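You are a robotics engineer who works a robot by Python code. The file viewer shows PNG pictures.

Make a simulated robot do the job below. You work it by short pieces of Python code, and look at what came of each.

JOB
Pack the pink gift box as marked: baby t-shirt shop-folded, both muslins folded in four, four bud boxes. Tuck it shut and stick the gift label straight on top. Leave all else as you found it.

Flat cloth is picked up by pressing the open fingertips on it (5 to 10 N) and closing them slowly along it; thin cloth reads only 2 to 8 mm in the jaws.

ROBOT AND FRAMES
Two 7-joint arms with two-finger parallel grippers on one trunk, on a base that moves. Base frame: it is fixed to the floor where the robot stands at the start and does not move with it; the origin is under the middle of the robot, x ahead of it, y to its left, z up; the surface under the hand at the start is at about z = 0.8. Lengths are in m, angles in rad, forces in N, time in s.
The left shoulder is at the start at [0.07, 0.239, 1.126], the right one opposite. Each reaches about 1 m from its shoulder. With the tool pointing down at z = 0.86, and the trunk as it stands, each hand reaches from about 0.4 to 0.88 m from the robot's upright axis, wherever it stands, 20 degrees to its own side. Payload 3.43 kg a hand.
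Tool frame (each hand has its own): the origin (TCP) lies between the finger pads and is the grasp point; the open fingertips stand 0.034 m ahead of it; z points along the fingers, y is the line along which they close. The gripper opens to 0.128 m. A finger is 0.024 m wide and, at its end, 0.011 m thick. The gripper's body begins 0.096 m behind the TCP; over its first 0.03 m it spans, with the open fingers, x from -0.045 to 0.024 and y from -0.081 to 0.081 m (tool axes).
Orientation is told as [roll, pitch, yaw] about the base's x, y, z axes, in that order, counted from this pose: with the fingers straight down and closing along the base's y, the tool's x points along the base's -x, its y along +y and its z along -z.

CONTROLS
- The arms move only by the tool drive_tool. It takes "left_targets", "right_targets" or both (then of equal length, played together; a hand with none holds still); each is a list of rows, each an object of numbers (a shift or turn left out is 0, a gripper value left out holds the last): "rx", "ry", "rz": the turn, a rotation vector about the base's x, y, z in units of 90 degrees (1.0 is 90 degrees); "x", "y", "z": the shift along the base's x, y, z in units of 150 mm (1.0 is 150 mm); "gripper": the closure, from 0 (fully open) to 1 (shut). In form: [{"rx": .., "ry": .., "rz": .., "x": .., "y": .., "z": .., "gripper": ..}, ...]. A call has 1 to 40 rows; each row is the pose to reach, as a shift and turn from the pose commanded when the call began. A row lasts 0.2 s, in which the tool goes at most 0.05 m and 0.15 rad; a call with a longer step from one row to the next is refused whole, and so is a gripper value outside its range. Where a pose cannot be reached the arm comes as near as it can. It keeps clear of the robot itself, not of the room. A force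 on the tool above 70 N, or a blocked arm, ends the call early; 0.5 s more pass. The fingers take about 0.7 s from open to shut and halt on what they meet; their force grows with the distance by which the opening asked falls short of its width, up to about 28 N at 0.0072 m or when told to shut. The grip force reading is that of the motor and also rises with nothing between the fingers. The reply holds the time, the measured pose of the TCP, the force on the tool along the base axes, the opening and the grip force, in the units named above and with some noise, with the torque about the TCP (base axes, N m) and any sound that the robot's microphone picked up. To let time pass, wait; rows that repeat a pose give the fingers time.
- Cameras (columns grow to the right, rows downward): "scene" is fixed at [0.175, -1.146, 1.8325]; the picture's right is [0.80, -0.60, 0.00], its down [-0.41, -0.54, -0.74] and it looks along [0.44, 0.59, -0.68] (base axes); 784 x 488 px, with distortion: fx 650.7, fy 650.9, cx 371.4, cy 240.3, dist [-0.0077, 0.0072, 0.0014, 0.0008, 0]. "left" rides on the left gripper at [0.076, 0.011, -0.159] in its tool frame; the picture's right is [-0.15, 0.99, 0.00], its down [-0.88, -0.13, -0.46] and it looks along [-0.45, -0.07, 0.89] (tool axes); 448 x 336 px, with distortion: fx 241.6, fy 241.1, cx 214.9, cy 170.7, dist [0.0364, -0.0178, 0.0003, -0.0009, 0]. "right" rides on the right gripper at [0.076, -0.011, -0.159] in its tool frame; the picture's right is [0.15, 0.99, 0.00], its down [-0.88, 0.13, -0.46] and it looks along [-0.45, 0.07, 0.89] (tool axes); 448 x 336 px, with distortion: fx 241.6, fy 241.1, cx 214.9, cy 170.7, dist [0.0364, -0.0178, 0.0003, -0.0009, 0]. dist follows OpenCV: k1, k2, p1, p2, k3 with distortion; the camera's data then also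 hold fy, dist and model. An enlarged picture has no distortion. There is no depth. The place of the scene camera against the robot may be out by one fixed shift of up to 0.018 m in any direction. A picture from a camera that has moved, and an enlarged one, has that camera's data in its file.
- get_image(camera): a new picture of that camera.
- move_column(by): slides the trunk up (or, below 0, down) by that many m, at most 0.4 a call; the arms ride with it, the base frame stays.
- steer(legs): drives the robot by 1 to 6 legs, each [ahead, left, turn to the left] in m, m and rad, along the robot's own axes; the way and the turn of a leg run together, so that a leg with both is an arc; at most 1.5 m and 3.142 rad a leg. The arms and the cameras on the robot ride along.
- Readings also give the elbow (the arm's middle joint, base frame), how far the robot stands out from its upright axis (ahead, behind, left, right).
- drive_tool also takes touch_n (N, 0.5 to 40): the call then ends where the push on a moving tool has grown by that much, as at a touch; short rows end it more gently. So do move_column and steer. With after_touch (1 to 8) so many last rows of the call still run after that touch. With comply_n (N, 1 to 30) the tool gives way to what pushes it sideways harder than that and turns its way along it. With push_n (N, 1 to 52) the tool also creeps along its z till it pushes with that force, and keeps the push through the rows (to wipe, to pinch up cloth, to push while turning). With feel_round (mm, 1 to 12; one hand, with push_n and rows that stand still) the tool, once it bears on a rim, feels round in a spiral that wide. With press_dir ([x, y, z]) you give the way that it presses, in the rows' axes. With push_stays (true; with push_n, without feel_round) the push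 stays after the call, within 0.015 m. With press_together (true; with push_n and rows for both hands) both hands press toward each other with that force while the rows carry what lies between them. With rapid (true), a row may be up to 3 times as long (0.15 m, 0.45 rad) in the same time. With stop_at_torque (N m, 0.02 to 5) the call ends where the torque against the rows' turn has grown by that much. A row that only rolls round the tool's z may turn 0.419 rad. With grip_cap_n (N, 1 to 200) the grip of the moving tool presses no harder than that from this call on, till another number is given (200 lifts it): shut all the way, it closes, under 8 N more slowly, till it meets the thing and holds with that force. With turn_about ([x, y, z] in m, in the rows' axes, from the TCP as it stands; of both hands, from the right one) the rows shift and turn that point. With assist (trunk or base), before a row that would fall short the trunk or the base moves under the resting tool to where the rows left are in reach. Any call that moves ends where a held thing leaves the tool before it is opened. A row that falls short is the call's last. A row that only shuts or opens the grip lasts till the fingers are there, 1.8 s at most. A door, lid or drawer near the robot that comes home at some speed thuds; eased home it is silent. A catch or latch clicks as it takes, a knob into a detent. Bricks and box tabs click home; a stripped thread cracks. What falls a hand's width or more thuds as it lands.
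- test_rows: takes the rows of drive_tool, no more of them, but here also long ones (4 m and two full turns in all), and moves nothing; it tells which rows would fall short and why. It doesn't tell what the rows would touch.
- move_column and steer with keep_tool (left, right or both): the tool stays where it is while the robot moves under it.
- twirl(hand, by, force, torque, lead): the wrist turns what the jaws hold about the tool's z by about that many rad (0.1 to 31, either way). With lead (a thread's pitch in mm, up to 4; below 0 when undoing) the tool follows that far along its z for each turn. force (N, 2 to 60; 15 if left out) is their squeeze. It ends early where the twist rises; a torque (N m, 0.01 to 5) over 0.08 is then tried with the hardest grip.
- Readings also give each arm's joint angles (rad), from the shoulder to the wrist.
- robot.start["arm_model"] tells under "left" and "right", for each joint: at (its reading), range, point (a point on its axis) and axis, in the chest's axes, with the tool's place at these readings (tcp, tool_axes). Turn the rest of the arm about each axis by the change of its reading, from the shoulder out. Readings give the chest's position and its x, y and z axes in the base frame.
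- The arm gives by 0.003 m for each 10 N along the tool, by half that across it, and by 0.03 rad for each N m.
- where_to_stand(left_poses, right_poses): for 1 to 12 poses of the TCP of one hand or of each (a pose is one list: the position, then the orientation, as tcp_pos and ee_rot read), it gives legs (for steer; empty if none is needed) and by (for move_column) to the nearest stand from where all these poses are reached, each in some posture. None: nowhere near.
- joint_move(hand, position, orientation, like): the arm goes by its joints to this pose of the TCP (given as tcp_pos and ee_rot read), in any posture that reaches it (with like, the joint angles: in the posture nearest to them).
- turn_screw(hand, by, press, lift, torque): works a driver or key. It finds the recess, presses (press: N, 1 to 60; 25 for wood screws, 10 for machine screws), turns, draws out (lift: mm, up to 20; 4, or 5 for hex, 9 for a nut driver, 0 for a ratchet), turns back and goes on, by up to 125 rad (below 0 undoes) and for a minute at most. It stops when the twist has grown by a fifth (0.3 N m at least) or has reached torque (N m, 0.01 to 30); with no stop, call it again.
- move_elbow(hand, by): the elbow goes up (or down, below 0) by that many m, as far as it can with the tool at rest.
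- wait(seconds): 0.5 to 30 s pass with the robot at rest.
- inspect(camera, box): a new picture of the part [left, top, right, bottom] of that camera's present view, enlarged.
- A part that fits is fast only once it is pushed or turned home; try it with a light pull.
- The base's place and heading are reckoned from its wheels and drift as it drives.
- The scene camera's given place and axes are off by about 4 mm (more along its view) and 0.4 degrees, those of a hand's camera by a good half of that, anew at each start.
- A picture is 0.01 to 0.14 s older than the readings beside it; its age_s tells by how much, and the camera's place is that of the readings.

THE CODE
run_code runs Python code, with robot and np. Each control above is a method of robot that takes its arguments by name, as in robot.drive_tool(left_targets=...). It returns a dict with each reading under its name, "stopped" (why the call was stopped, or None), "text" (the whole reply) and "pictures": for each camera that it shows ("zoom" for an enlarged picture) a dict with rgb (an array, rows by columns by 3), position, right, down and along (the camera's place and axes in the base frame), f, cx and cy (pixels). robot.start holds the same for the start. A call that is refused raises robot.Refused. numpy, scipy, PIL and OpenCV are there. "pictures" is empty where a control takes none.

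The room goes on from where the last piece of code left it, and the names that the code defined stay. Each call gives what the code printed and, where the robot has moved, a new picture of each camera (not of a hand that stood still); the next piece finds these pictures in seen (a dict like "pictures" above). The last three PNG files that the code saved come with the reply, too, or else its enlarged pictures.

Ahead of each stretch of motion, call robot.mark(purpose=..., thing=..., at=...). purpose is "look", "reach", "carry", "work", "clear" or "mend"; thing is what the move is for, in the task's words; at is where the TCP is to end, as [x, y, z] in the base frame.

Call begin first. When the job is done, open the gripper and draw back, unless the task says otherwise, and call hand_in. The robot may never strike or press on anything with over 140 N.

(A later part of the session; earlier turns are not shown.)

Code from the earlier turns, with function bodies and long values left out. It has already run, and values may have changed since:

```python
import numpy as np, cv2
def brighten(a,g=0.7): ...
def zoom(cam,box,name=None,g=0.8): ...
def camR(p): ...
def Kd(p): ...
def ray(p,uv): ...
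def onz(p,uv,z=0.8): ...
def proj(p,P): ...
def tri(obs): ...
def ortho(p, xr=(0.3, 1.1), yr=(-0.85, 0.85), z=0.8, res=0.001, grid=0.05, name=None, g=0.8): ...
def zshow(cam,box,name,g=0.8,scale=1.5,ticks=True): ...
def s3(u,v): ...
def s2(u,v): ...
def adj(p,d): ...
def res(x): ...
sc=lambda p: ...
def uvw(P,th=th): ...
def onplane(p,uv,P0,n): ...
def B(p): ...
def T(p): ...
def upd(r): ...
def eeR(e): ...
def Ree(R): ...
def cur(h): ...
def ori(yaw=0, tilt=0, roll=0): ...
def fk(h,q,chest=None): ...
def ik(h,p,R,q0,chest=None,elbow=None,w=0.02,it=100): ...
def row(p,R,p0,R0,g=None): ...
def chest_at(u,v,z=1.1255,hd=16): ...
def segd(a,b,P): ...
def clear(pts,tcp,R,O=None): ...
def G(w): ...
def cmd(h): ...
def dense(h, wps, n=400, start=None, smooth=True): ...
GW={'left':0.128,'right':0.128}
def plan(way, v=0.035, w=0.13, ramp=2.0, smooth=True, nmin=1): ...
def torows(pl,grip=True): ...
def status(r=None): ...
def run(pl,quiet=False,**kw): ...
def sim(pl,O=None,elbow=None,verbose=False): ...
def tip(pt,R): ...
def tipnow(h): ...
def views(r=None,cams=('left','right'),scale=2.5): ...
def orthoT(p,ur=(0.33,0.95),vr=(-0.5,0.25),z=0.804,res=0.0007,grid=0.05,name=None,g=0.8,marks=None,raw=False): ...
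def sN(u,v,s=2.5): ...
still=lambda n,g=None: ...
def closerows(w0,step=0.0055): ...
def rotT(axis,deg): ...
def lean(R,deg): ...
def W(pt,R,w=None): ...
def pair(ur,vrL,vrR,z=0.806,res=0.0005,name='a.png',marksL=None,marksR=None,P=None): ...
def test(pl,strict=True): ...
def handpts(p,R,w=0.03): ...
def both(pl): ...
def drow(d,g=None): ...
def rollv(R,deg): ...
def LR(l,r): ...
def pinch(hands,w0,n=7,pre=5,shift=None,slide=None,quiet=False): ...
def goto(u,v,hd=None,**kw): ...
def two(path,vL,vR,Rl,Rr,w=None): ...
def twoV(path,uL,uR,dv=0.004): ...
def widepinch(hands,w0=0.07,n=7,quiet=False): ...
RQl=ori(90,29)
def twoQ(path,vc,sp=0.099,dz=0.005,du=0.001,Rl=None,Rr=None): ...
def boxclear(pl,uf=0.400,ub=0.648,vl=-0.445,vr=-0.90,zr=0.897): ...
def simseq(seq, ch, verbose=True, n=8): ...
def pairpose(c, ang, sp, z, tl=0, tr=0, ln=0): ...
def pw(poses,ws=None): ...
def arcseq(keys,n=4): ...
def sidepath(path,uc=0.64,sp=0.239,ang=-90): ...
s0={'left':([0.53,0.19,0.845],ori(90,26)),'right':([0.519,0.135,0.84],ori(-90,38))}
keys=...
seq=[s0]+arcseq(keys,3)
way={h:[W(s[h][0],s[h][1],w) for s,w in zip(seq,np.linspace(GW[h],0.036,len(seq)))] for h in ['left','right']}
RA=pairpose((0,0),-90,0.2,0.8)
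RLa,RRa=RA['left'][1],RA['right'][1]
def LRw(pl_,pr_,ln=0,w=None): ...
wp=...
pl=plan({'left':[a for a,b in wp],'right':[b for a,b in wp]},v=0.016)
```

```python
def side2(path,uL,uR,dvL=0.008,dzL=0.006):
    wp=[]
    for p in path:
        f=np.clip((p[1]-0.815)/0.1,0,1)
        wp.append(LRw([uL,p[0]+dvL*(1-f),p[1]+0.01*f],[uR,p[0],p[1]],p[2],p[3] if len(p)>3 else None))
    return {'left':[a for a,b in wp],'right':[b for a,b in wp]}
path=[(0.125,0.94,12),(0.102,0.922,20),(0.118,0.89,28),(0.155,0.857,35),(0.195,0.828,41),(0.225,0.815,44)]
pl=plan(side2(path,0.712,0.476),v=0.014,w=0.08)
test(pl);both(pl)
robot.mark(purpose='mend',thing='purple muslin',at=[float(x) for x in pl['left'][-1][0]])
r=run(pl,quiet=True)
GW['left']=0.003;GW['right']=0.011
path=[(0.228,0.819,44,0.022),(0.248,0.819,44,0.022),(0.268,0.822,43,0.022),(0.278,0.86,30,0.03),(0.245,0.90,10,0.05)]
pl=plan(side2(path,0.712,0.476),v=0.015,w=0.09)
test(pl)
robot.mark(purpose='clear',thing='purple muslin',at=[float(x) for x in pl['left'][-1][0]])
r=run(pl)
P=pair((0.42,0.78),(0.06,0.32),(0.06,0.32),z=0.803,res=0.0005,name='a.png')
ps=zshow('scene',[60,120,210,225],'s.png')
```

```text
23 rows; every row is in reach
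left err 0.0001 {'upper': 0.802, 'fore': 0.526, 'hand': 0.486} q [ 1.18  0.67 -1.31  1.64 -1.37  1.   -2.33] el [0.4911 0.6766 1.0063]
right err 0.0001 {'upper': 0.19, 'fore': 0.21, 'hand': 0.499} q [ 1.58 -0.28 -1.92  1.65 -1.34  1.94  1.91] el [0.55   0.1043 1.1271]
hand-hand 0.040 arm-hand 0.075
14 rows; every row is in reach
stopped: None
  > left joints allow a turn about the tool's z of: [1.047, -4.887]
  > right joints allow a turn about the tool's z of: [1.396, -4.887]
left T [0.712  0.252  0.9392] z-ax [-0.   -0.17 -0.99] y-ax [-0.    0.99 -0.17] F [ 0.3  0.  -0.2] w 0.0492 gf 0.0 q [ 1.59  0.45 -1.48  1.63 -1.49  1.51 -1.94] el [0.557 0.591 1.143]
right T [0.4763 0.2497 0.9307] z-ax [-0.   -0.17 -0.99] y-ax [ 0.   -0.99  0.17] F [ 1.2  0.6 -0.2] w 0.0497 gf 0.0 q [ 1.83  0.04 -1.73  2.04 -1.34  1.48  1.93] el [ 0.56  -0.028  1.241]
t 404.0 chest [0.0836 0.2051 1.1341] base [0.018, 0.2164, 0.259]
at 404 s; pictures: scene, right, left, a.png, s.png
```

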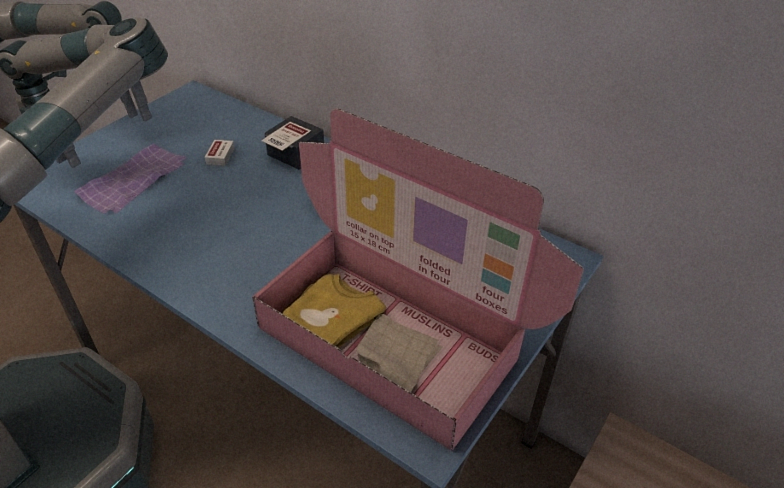

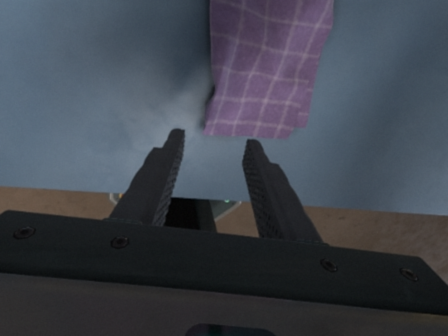

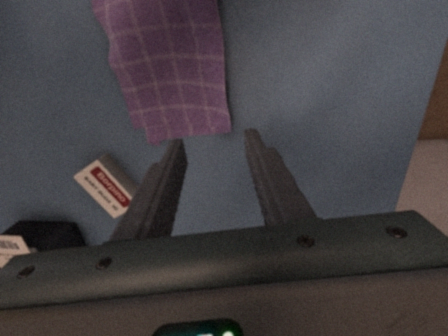

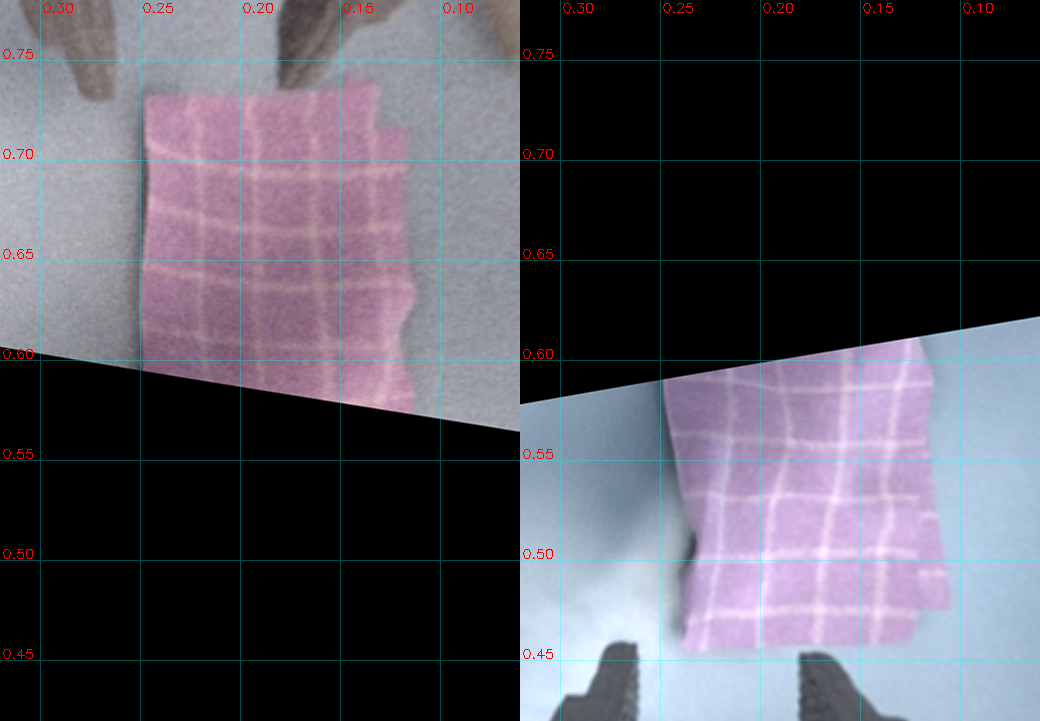

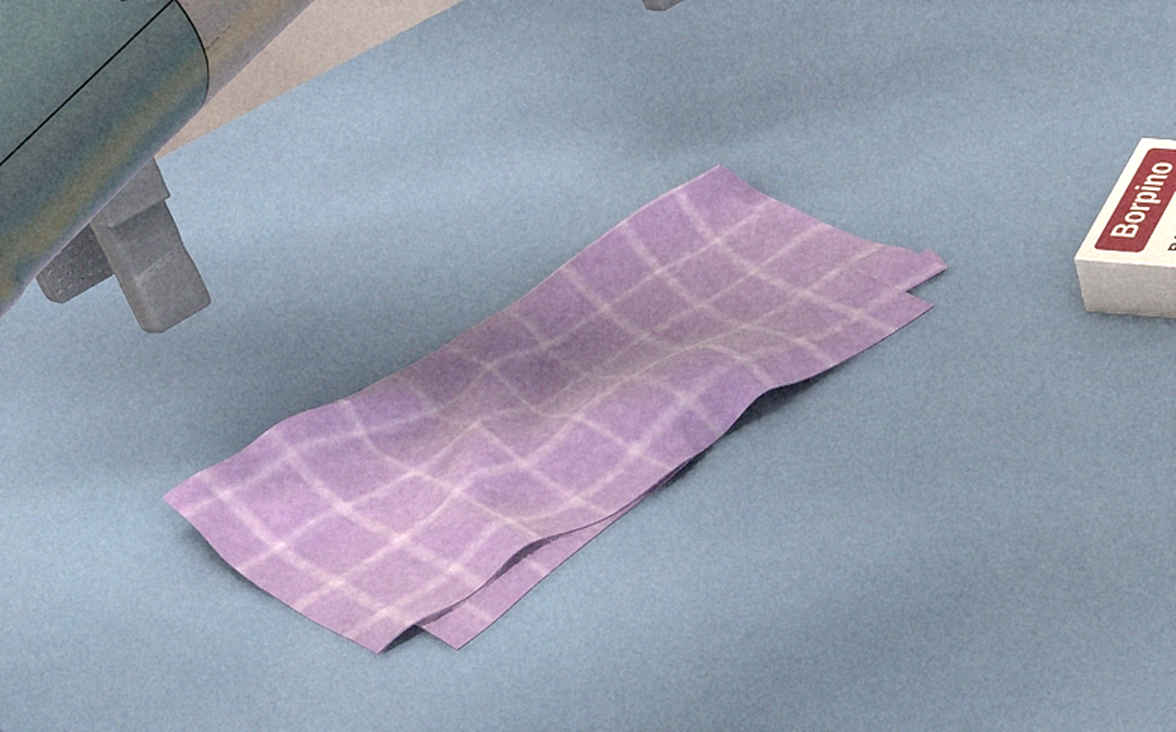

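```python
keys=[(0.595,0.237,-80,0.232,0.905,2,1,9),(0.596,0.212,-45,0.19,0.90,14,8,5),(0.597,0.197,-12,0.12,0.88,26,14,1),(0.597,0.194,1,0.077,0.855,29,16,0)]
seq=arcseq(keys,3)
ws=list(np.linspace(0.055,0.096,len(seq)))
pl=plan(pw(seq,ws),v=0.03,w=0.13)
test(pl)
def gap(pl):
    if len(pl)<2:
        o='right' if 'left' in pl else 'left';p,R=cur(o);pl=dict(pl);pl[o]=[(p,R,GW[o])]*len(next(iter(pl.values())))
    return min(np.linalg.norm(handpts(*a)[:,None]-handpts(*b)[None],axis=2).min() for a,b in zip(pl['left'],pl['right']))
print(gap(pl));assert gap(pl)>0.02
robot.mark(purpose='reach',thing='purple muslin',at=[float(x) for x in pl['left'][-1][0]])
r=run(pl)
P=pair((0.43,0.77),(0.07,0.29),(0.07,0.29),z=0.804,res=0.0004,name='a.png',marksL=[tipnow('left'),tipnow('right')],marksR=[tipnow('left'),tipnow('right')])
```

```text
15 rows; every row is in reach
0.029897373509986284
stopped: None
  > left joints allow a turn about the tool's z of: [2.793, -3.142]
  > right joints allow a turn about the tool's z of: [3.142, -2.793]
left T [0.5963 0.2488 0.8826] z-ax [ 0.   -0.49 -0.87] y-ax [-1.   -0.02  0.01] F [ 1.   0.3 -1. ] w 0.0964 gf 0.1 q [ 1.42  0.71 -1.51  2.09 -1.6   1.09 -0.18] el [0.501 0.69  1.086]
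right T [0.5981 0.1446 0.8849] z-ax [-0.01  0.28 -0.96] y-ax [ 1.    0.02 -0.01] F [0.8 0.3 0.1] w 0.0964 gf 0.1 q [ 1.62  0.57 -1.7   2.02 -1.52  1.19 -0.17] el [ 0.517 -0.247  1.15 ]
t 407.7 chest [0.0832 0.2046 1.1344] base [0.018, 0.2164, 0.259]
at 408 s; pictures: scene, right, left, a.png
```

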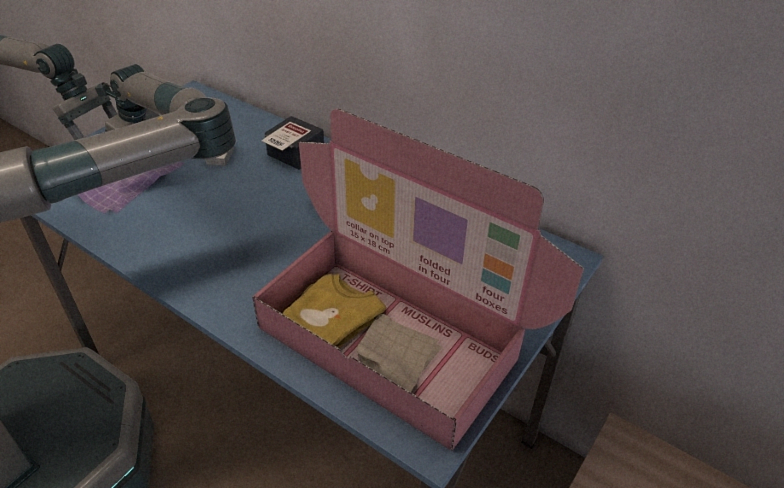

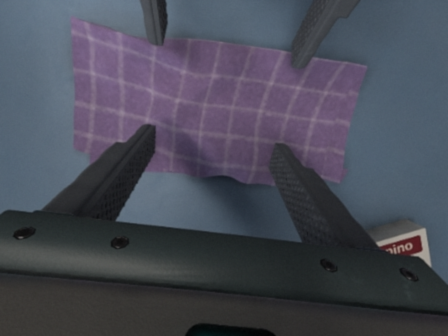

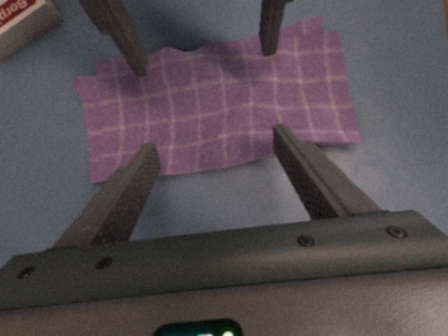

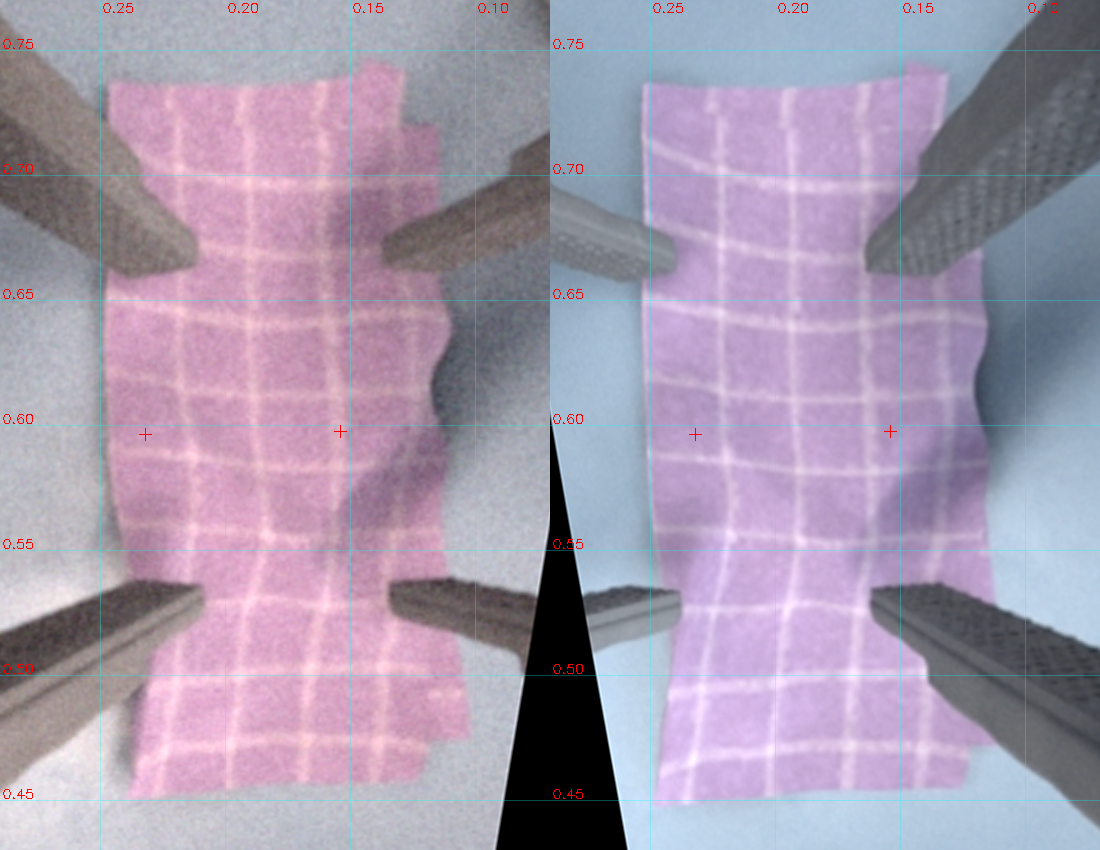

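```python
RQr=ori(-90,17)
pl=plan({'left':[W([0.596,0.2275,0.83],RQl),W([0.596,0.2275,0.811],RQl)],'right':[W([0.597,0.1565,0.828],RQr),W([0.597,0.1565,0.809],RQr)]},v=0.02)
test(pl);print(gap(pl));assert gap(pl)>0.02
robot.mark(purpose='reach',thing='purple muslin',at=[float(x) for x in pl['left'][-1][0]])
r=run(pl,quiet=True)
robot.mark(purpose='work',thing='purple muslin',at=[float(x) for x in pl['left'][-1][0]])
r=widepinch(['left','right'],0.096,9)
print(tipnow('left'),tipnow('right'))
P=pair((0.43,0.77),(0.07,0.29),(0.07,0.29),z=0.804,res=0.0004,name='a.png',marksL=[tipnow('left'),tipnow('right')],marksR=[tipnow('left'),tipnow('right')])
```

```text
5 rows; every row is in reach
0.02758343937039079
stopped: None
  > left joints allow a turn about the tool's z of: [2.793, -3.142]
  > right joints allow a turn about the tool's z of: [3.142, -2.793]
left T [0.5961 0.243  0.8372] z-ax [-0.   -0.49 -0.87] y-ax [-1. -0.  0.] F [ 0.9 -0.8  9.8] w 0.0039 gf 28.2 q [ 1.36  0.69 -1.55  2.06 -1.67  1.04 -0.21] el [0.501 0.683 1.06 ]
right T [0.5976 0.145  0.838 ] z-ax [-0.    0.3  -0.96] y-ax [1. 0. 0.] F [2.2 2.3 8.2] w 0.0133 gf 27.6 q [ 1.53  0.58 -1.72  2.02 -1.63  1.13 -0.16] el [ 0.516 -0.25   1.115]
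t 421.4 chest [0.0817 0.2047 1.1342] base [0.018, 0.2164, 0.259]
[0.596  0.2263 0.8076] [0.5976 0.155  0.8055]
at 421 s; pictures: scene, right, left, a.png
```

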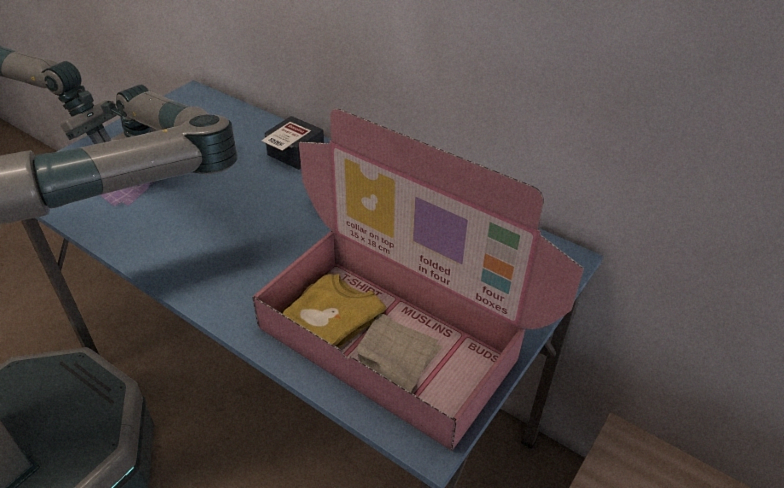

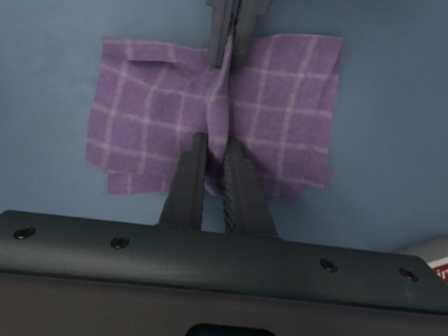

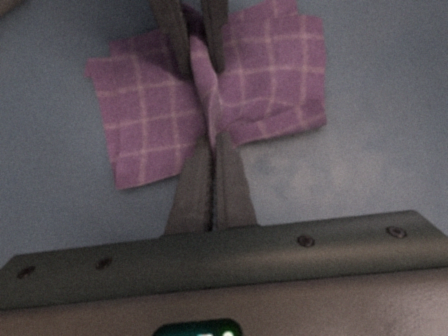

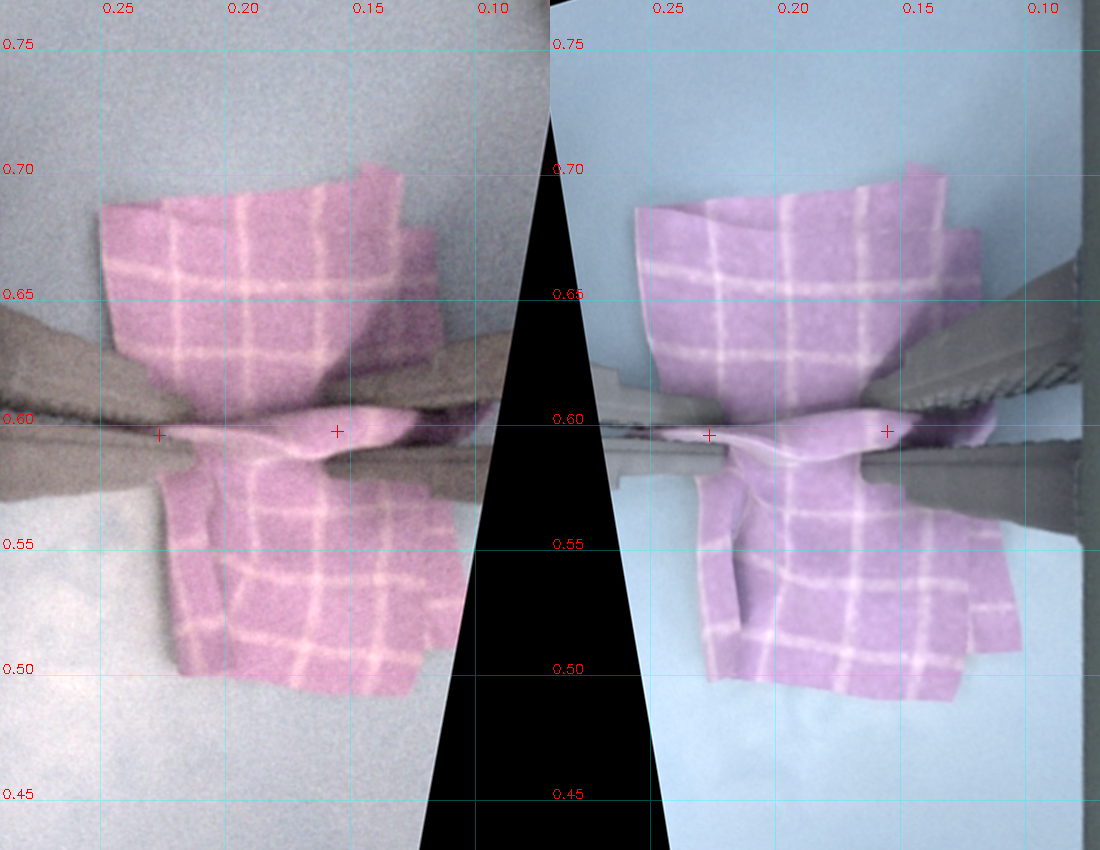

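```python
def Q2(path,vc,sp,dz=0.003,du=0.0):
    return twoQ(path,vc,sp,dz,du,RQl,RQr)
way=Q2([(0.597,0.825,0)],0.191,0.072)
w2=Q2([(0.592,0.90,0),(0.565,0.97,4),(0.545,1.03,10)],0.191,0.075)
for h in way: way[h]+=w2[h]
pl=plan(way,v=0.016)
test(pl);print(gap(pl))
robot.mark(purpose='work',thing='purple muslin',at=[float(x) for x in pl['left'][-1][0]])
r=run(pl)
P=views()
ps=zshow('scene',[20,60,180,190],'s.png')
```

```text
17 rows; every row is in reach
0.028981148984599567
stopped: None
  > left joints allow a turn about the tool's z of: [2.967, -2.967]
  > right joints allow a turn about the tool's z of: [2.967, -2.967]
left T [0.5399 0.2442 1.0574] z-ax [ 0.15 -0.48 -0.86] y-ax [-0.99  0.   -0.17] F [ 1.1 -4.8 -1.3] w 0.003 gf 27.7 q [ 1.74  0.71 -1.35  2.31 -1.45  1.24  0.06] el [0.498 0.691 1.201]
right T [0.5392 0.1443 1.0572] z-ax [ 0.16  0.29 -0.94] y-ax [0.99 0.   0.17] F [ 0.2  4.8 -0.7] w 0.0131 gf 26.4 q [ 1.91  0.61 -1.5   2.25 -1.38  1.31  0.05] el [ 0.487 -0.262  1.26 ]
t 425.2 chest [0.0828 0.2045 1.1338] base [0.018, 0.2164, 0.259]
at 425 s; pictures: scene, right, left, left.png, right.png, s.png
```

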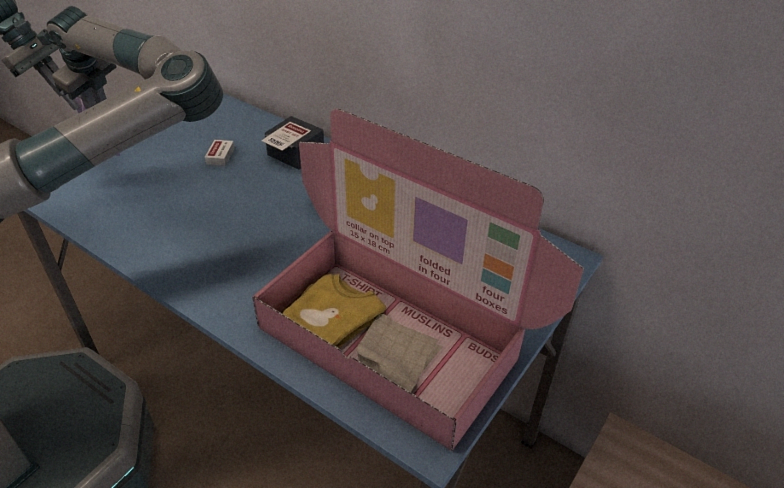

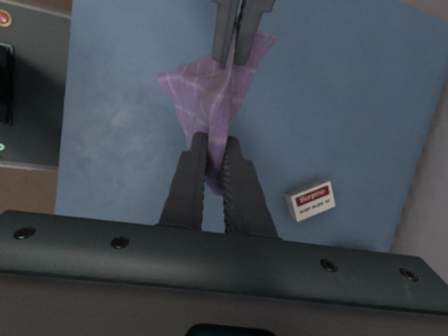

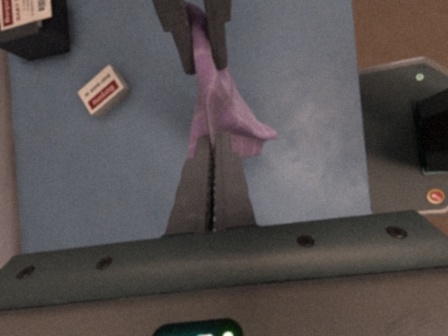

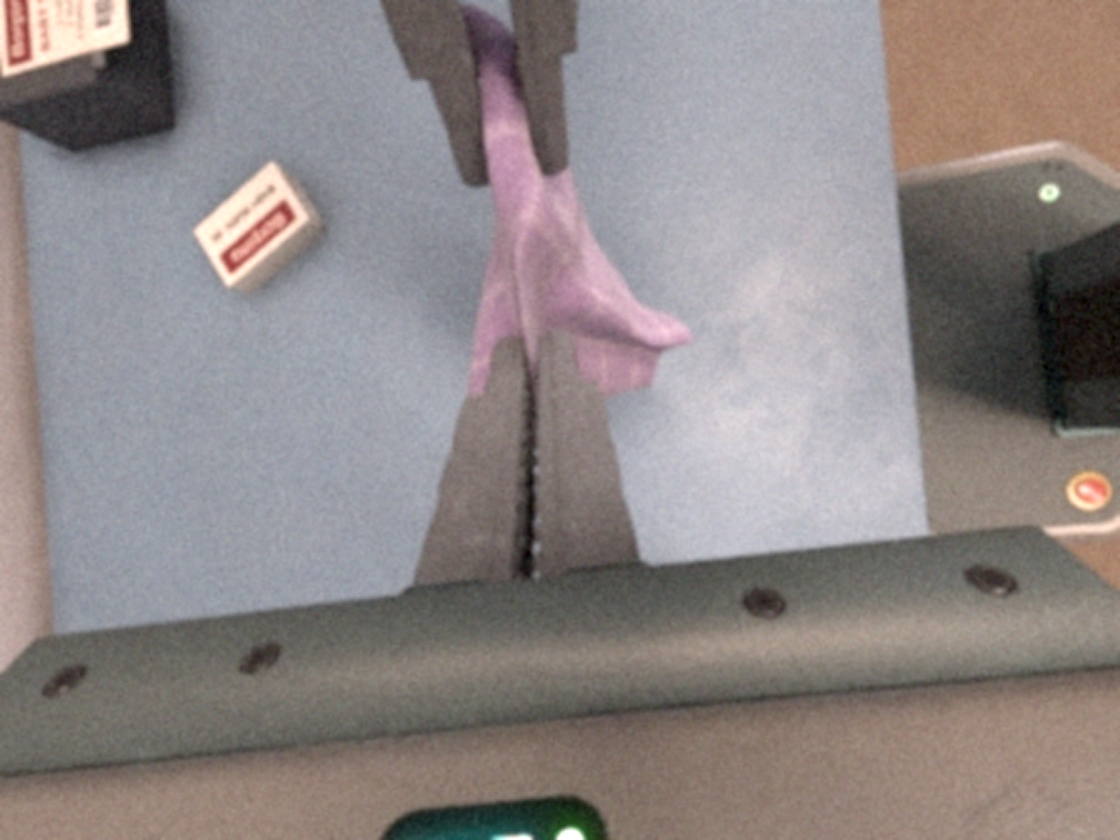

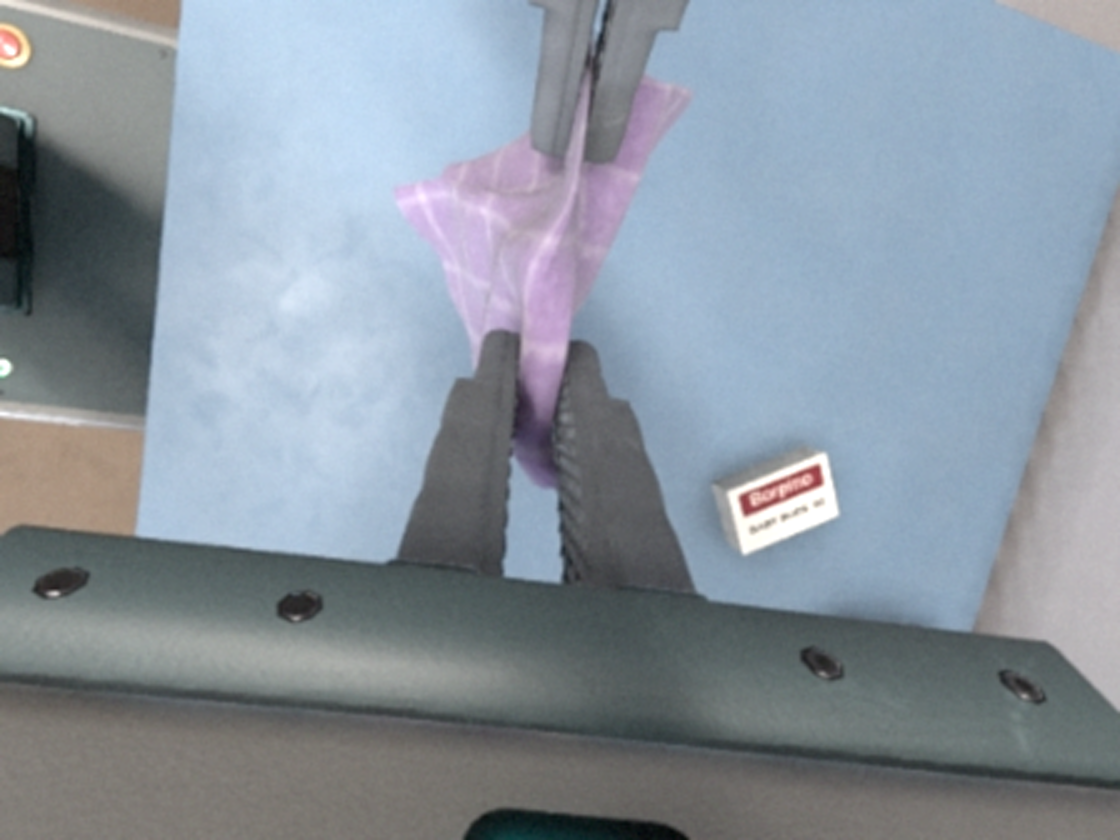

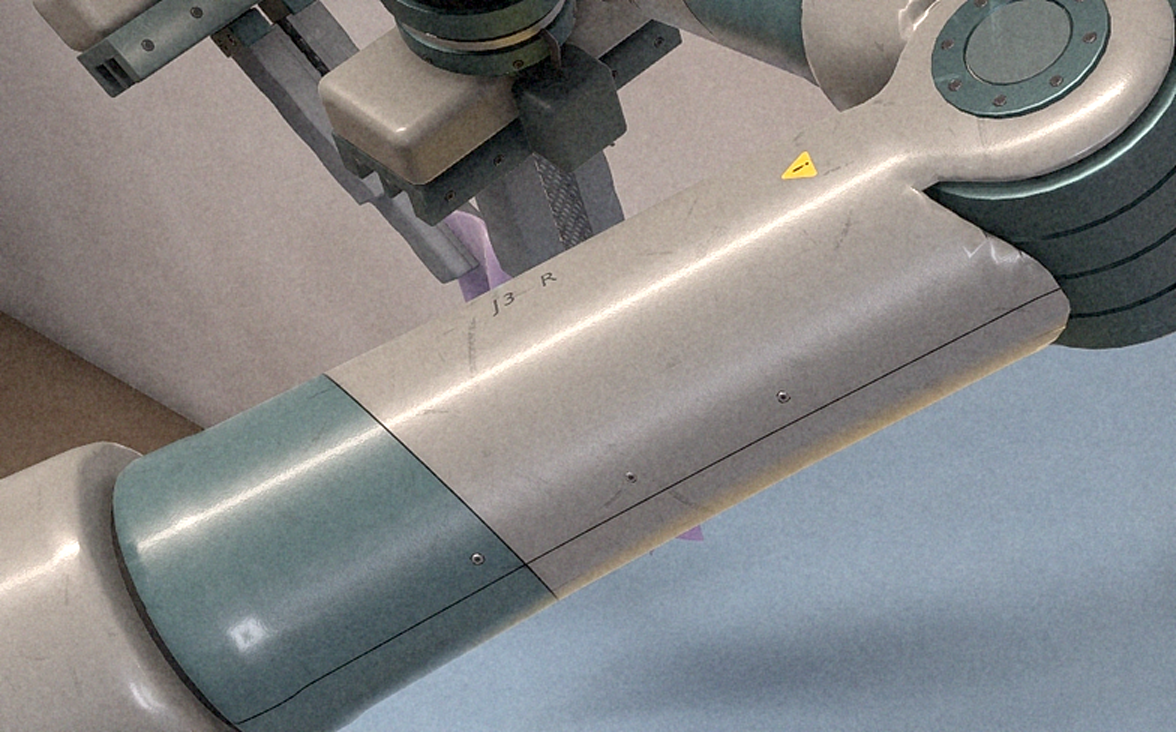

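```python
pl=plan(Q2([(0.54,1.035,10)],0.191,0.0715),v=0.01)
robot.mark(purpose='carry',thing='purple muslin',at=[float(x) for x in B([0.47,-0.72,0.86])])
r=run(pl,quiet=True)
r=goto(-0.055,-0.61,13.0)
P=views()
ps=zshow('scene',[230,170,470,370],'s.png')
```

```text
stopped: None
left T [ 0.4031 -0.587   1.0673] z-ax [ 0.12 -0.49 -0.86] y-ax [-0.98  0.06 -0.17] F [ 0.3 -2.5 -0.7] w 0.003 gf 28.1 q [ 1.76  0.71 -1.34  2.31 -1.43  1.24  0.07] el [ 0.391 -0.14   1.208]
right T [ 0.3966 -0.6858  1.0672] z-ax [ 0.18  0.28 -0.94] y-ax [ 0.98 -0.06  0.17] F [ 0.1  2.7 -0.5] w 0.0131 gf 26.6 q [ 1.93  0.61 -1.49  2.25 -1.35  1.32  0.07] el [ 0.322 -1.089  1.267]
t 431.1 chest [-0.0506 -0.5991  1.1338] base [0.1134, -0.5902, 0.198]
at 432 s; pictures: scene, right, left, left.png, right.png, s.png
```

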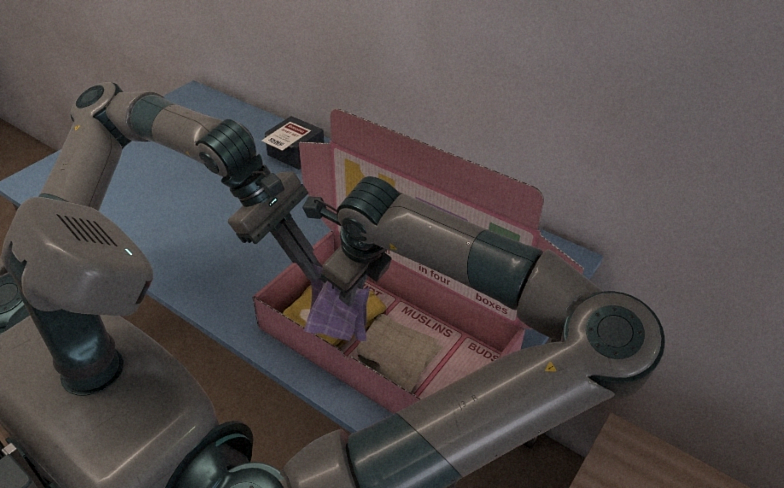

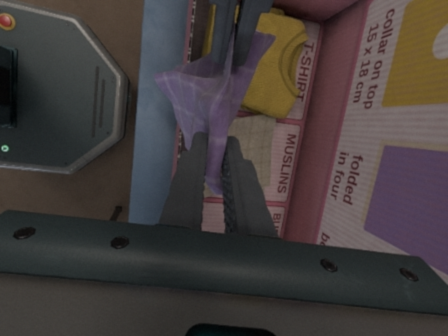

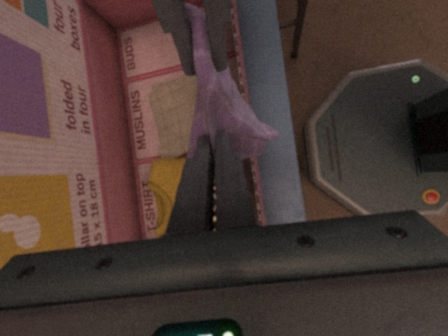

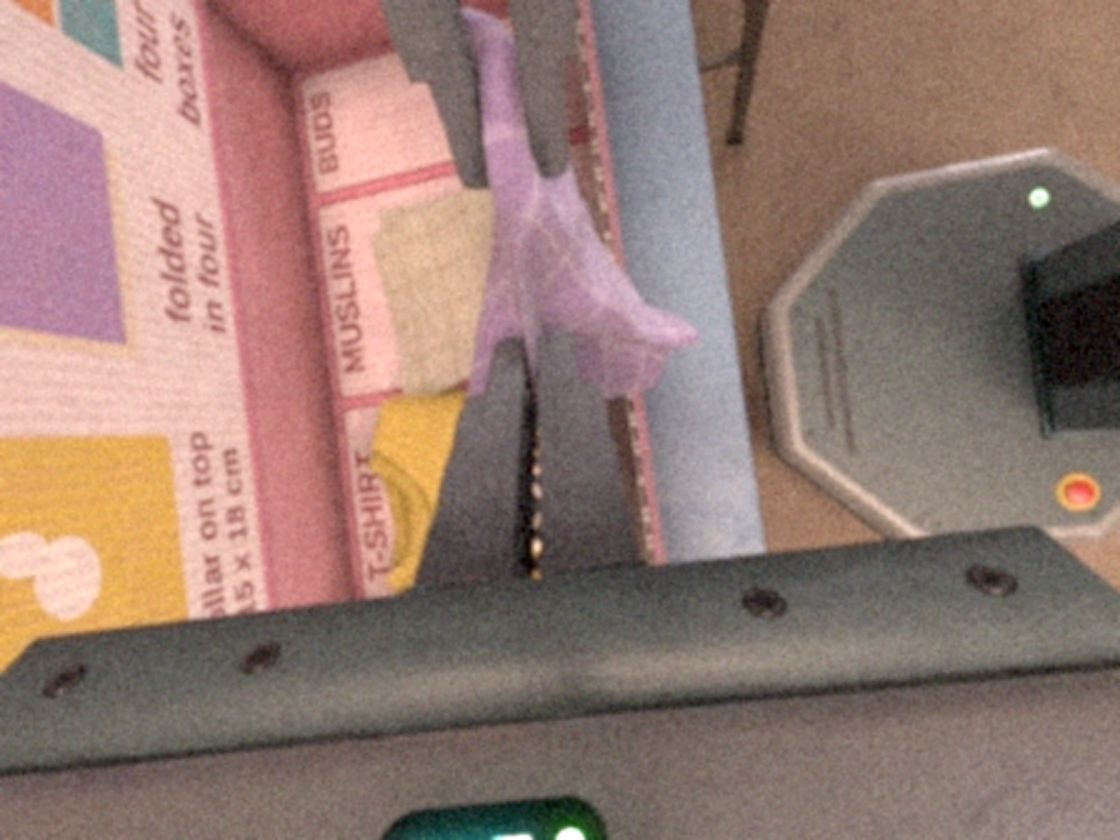

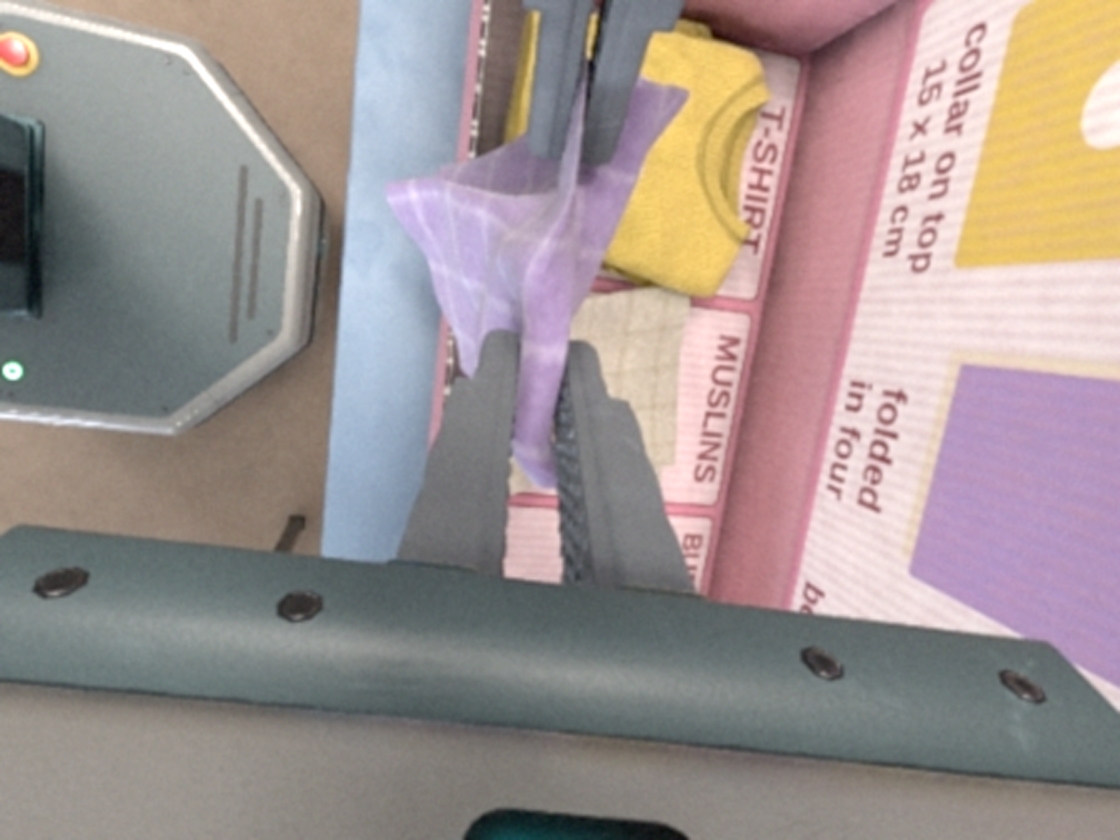

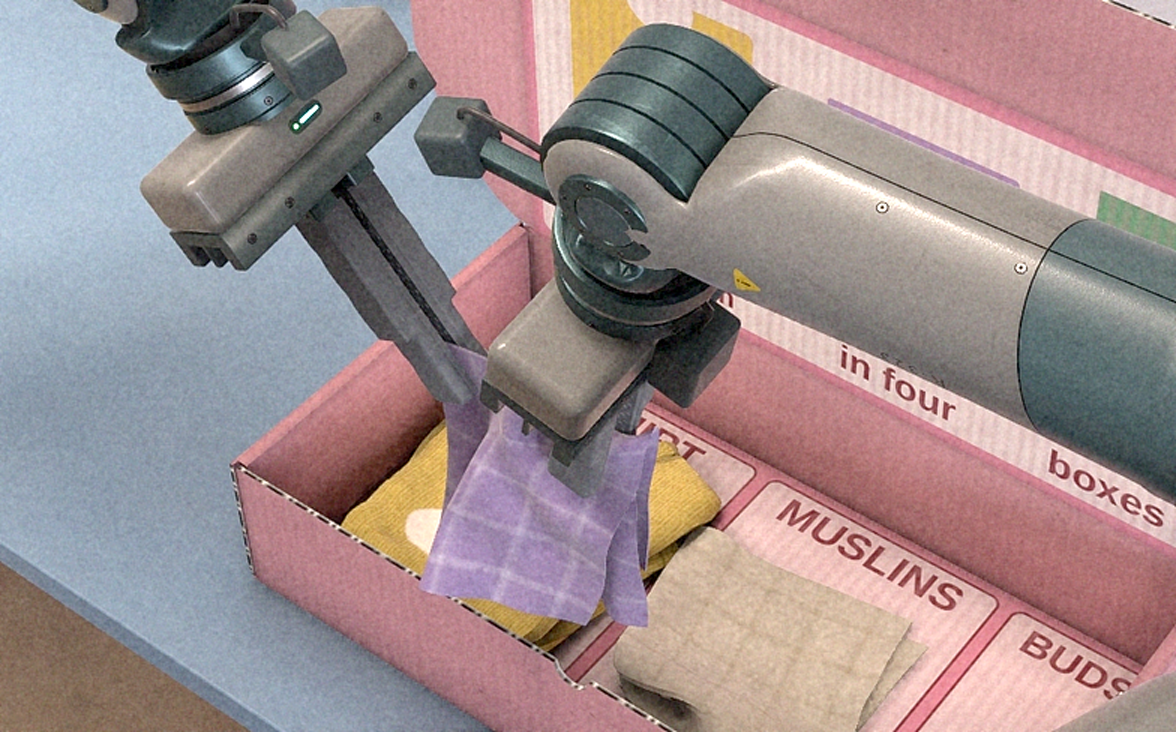

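```python
for nm,a,b in [('crest',(697,338),(387,187)),('near fold corner',(652,387),(445,168)),('far fold corner',(478,394),(688,92))]:
    X,e=tri([(P['left'],sN(*a)),(P['right'],sN(*b))]);print(nm,T(X),e)
print(tipnow('left'),tipnow('right'))
P=pair((0.36,0.70),(-0.94,-0.42),(-0.94,-0.42),z=0.803,res=0.0008,name='a.png',P=P)
for c,pts in [('left',[(303,78),(320,206),(343,404)]),('right',[(803,62),(752,303),(714,512)])]:
    print(c,[T(onz(P[c],sN(*x),0.803)) for x in pts])
```

```text
crest [ 0.349  -0.6131  0.9647] [array([ 1. , -0.2]), array([1.1, 0.2])]
near fold corner [ 0.3732 -0.5978  0.9408] [array([ 0.7, -0.1]), array([0.7, 0.1])]
far fold corner [ 0.4241 -0.5974  1.0706] [array([-7. , -0.1]), array([-7.5, -1.8])]
[ 0.4072 -0.6037  1.038 ] [ 0.4027 -0.6762  1.0351]
left [array([ 0.6045, -0.9131,  0.803 ]), array([ 0.6102, -0.8076,  0.803 ]), array([ 0.6213, -0.6461,  0.803 ])]
right [array([ 0.6313, -0.4679,  0.803 ]), array([ 0.6185, -0.6392,  0.803 ]), array([ 0.6106, -0.8095,  0.803 ])]
at 432 s; pictures: a.png
```

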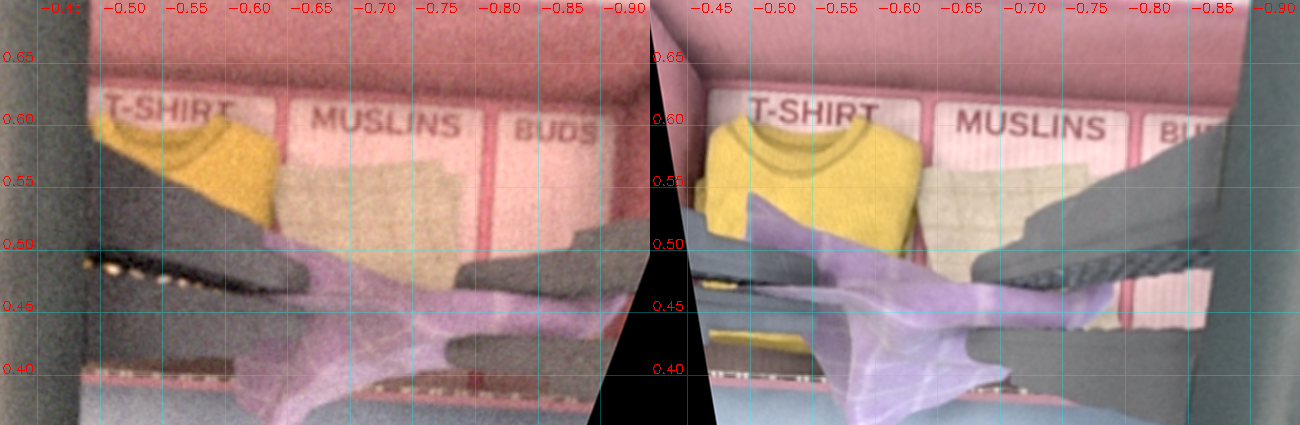

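```python
BO=np.array([0.615,-0.7256]);BA=-3.4
def bx(a,b,z):
    c,s=np.cos(np.radians(BA)),np.sin(np.radians(BA))
    return np.array([BO[0]+c*a-s*b,BO[1]+s*a+c*b,z])
def tobx(p):
    c,s=np.cos(np.radians(BA)),np.sin(np.radians(BA));p=np.asarray(p);d=p[...,:2]-BO
    return np.stack([c*d[...,0]+s*d[...,1],-s*d[...,0]+c*d[...,1],p[...,2]],-1)
def bR(R): return rotT([0,0,1],BA)@R
from scipy.spatial import cKDTree
def boxcloud():
    pts=[]
    for b in np.arange(-0.19,0.272,0.004):
        pts.append(bx(-0.235,b,0.897))
        for z in np.arange(0.81,1.22,0.01): pts.append(bx(0.011,b,z))
    for a in np.arange(-0.235,0.011,0.004): pts+=[bx(a,0.262,0.897),bx(a,-0.187,0.897)]
    for z in np.arange(0.90,1.135,0.01):
        for k in np.arange(0,1.01,0.1): pts+=[bx(0.011-0.03*k,0.272+0.06*k,z),bx(0.011-0.03*k,-0.19-0.08*k,z)]
    return B(np.array(pts))
OBS=boxcloud()
def boxclear(pl):
    kd=cKDTree(OBS)
    for h,L in pl.items():
        d=[kd.query(handpts(p,R,w))[0].min() for p,R,w in L]
        print(h,'min clearance %.3f at row %d'%(min(d),np.argmin(d)),np.round(d[-1],3))
def Q3(path,bc,sp=0.0705,dz=0.003):
    return {'left':[W(bx(p[0],bc+sp/2,p[1]+dz),bR(lean(RQl,p[2])),p[3] if len(p)>3 else None) for p in path],
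            'right':[W(bx(p[0],bc-sp/2,p[1]),bR(lean(RQr,p[2])),p[3] if len(p)>3 else None) for p in path]}
path=[(-0.077,1.005,28),(-0.033,0.955,36),(-0.029,0.92,36),(-0.066,0.896,30),(-0.10,0.869,21),(-0.128,0.844,12),(-0.149,0.83,6)]
pl=plan(Q3(path,0.011),v=0.014,w=0.08)
test(pl);both(pl);boxclear(pl)
```

```text
30 rows; every row is in reach
left err 0.0001 {'upper': 0.196, 'fore': 0.119, 'hand': 0.041} q [ 1.42  0.55 -1.57  2.06 -1.81  1.05 -0.04] el [ 0.427  -0.2014  1.0756]
right err 0.0 {'upper': 0.23, 'fore': 0.137, 'hand': 0.044} q [ 1.56  0.73 -1.7   2.11 -1.69  1.14 -0.21] el [ 0.3129 -1.1315  1.1287]
hand-hand 0.027 arm-hand 0.111
left min clearance 0.019 at row 29 0.019
right min clearance 0.031 at row 18 0.036
at 432 s; pictures: scene
```

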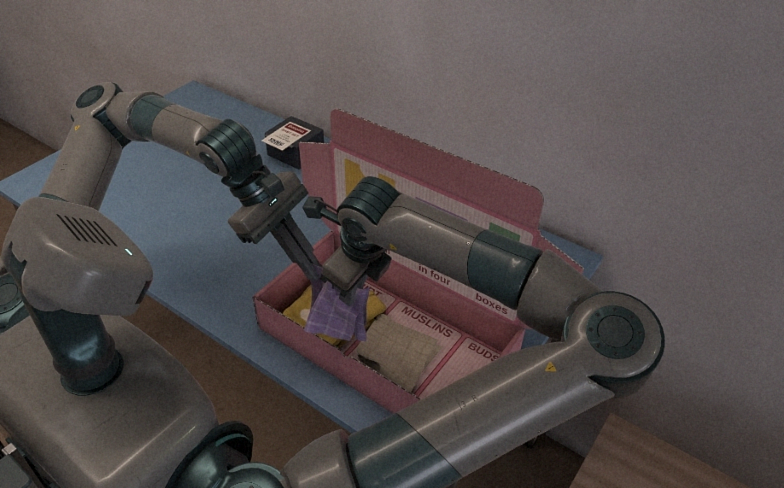

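```python
robot.mark(purpose='carry',thing='purple muslin',at=[float(x) for x in pl['right'][-1][0]])
pl=plan(Q3([(-0.077,1.005,28),(-0.033,0.96,36),(-0.029,0.93,37)],0.011),v=0.02,w=0.08)
r=run(pl)
P=views()
ps=zshow('scene',[300,250,480,400],'s.png')
```

```text
stopped: None
  > left joints allow a turn about the tool's z of: [4.189, -4.189]
  > right joints allow a turn about the tool's z of: [3.84, -3.491]
left T [ 0.5715 -0.6609  0.9564] z-ax [ 0.49 -0.52 -0.7 ] y-ax [-0.8   0.05 -0.6 ] F [-0.1  0.3 -1.9] w 0.0028 gf 28.4 q [ 1.52  0.55 -1.54  2.08 -2.23  1.07 -0.04] el [ 0.43  -0.201  1.117]
right T [ 0.5638 -0.7568  0.9561] z-ax [ 0.59  0.26 -0.76] y-ax [ 0.8  -0.05  0.6 ] F [-1.4  0.7  0.2] w 0.0131 gf 26.4 q [ 1.64  0.74 -1.64  2.16 -2.16  1.13 -0.12] el [ 0.31  -1.136  1.154]
t 436.1 chest [-0.0502 -0.6007  1.134 ] base [0.1135, -0.5904, 0.198]
at 437 s; pictures: scene, right, left, left.png, right.png, s.png
```

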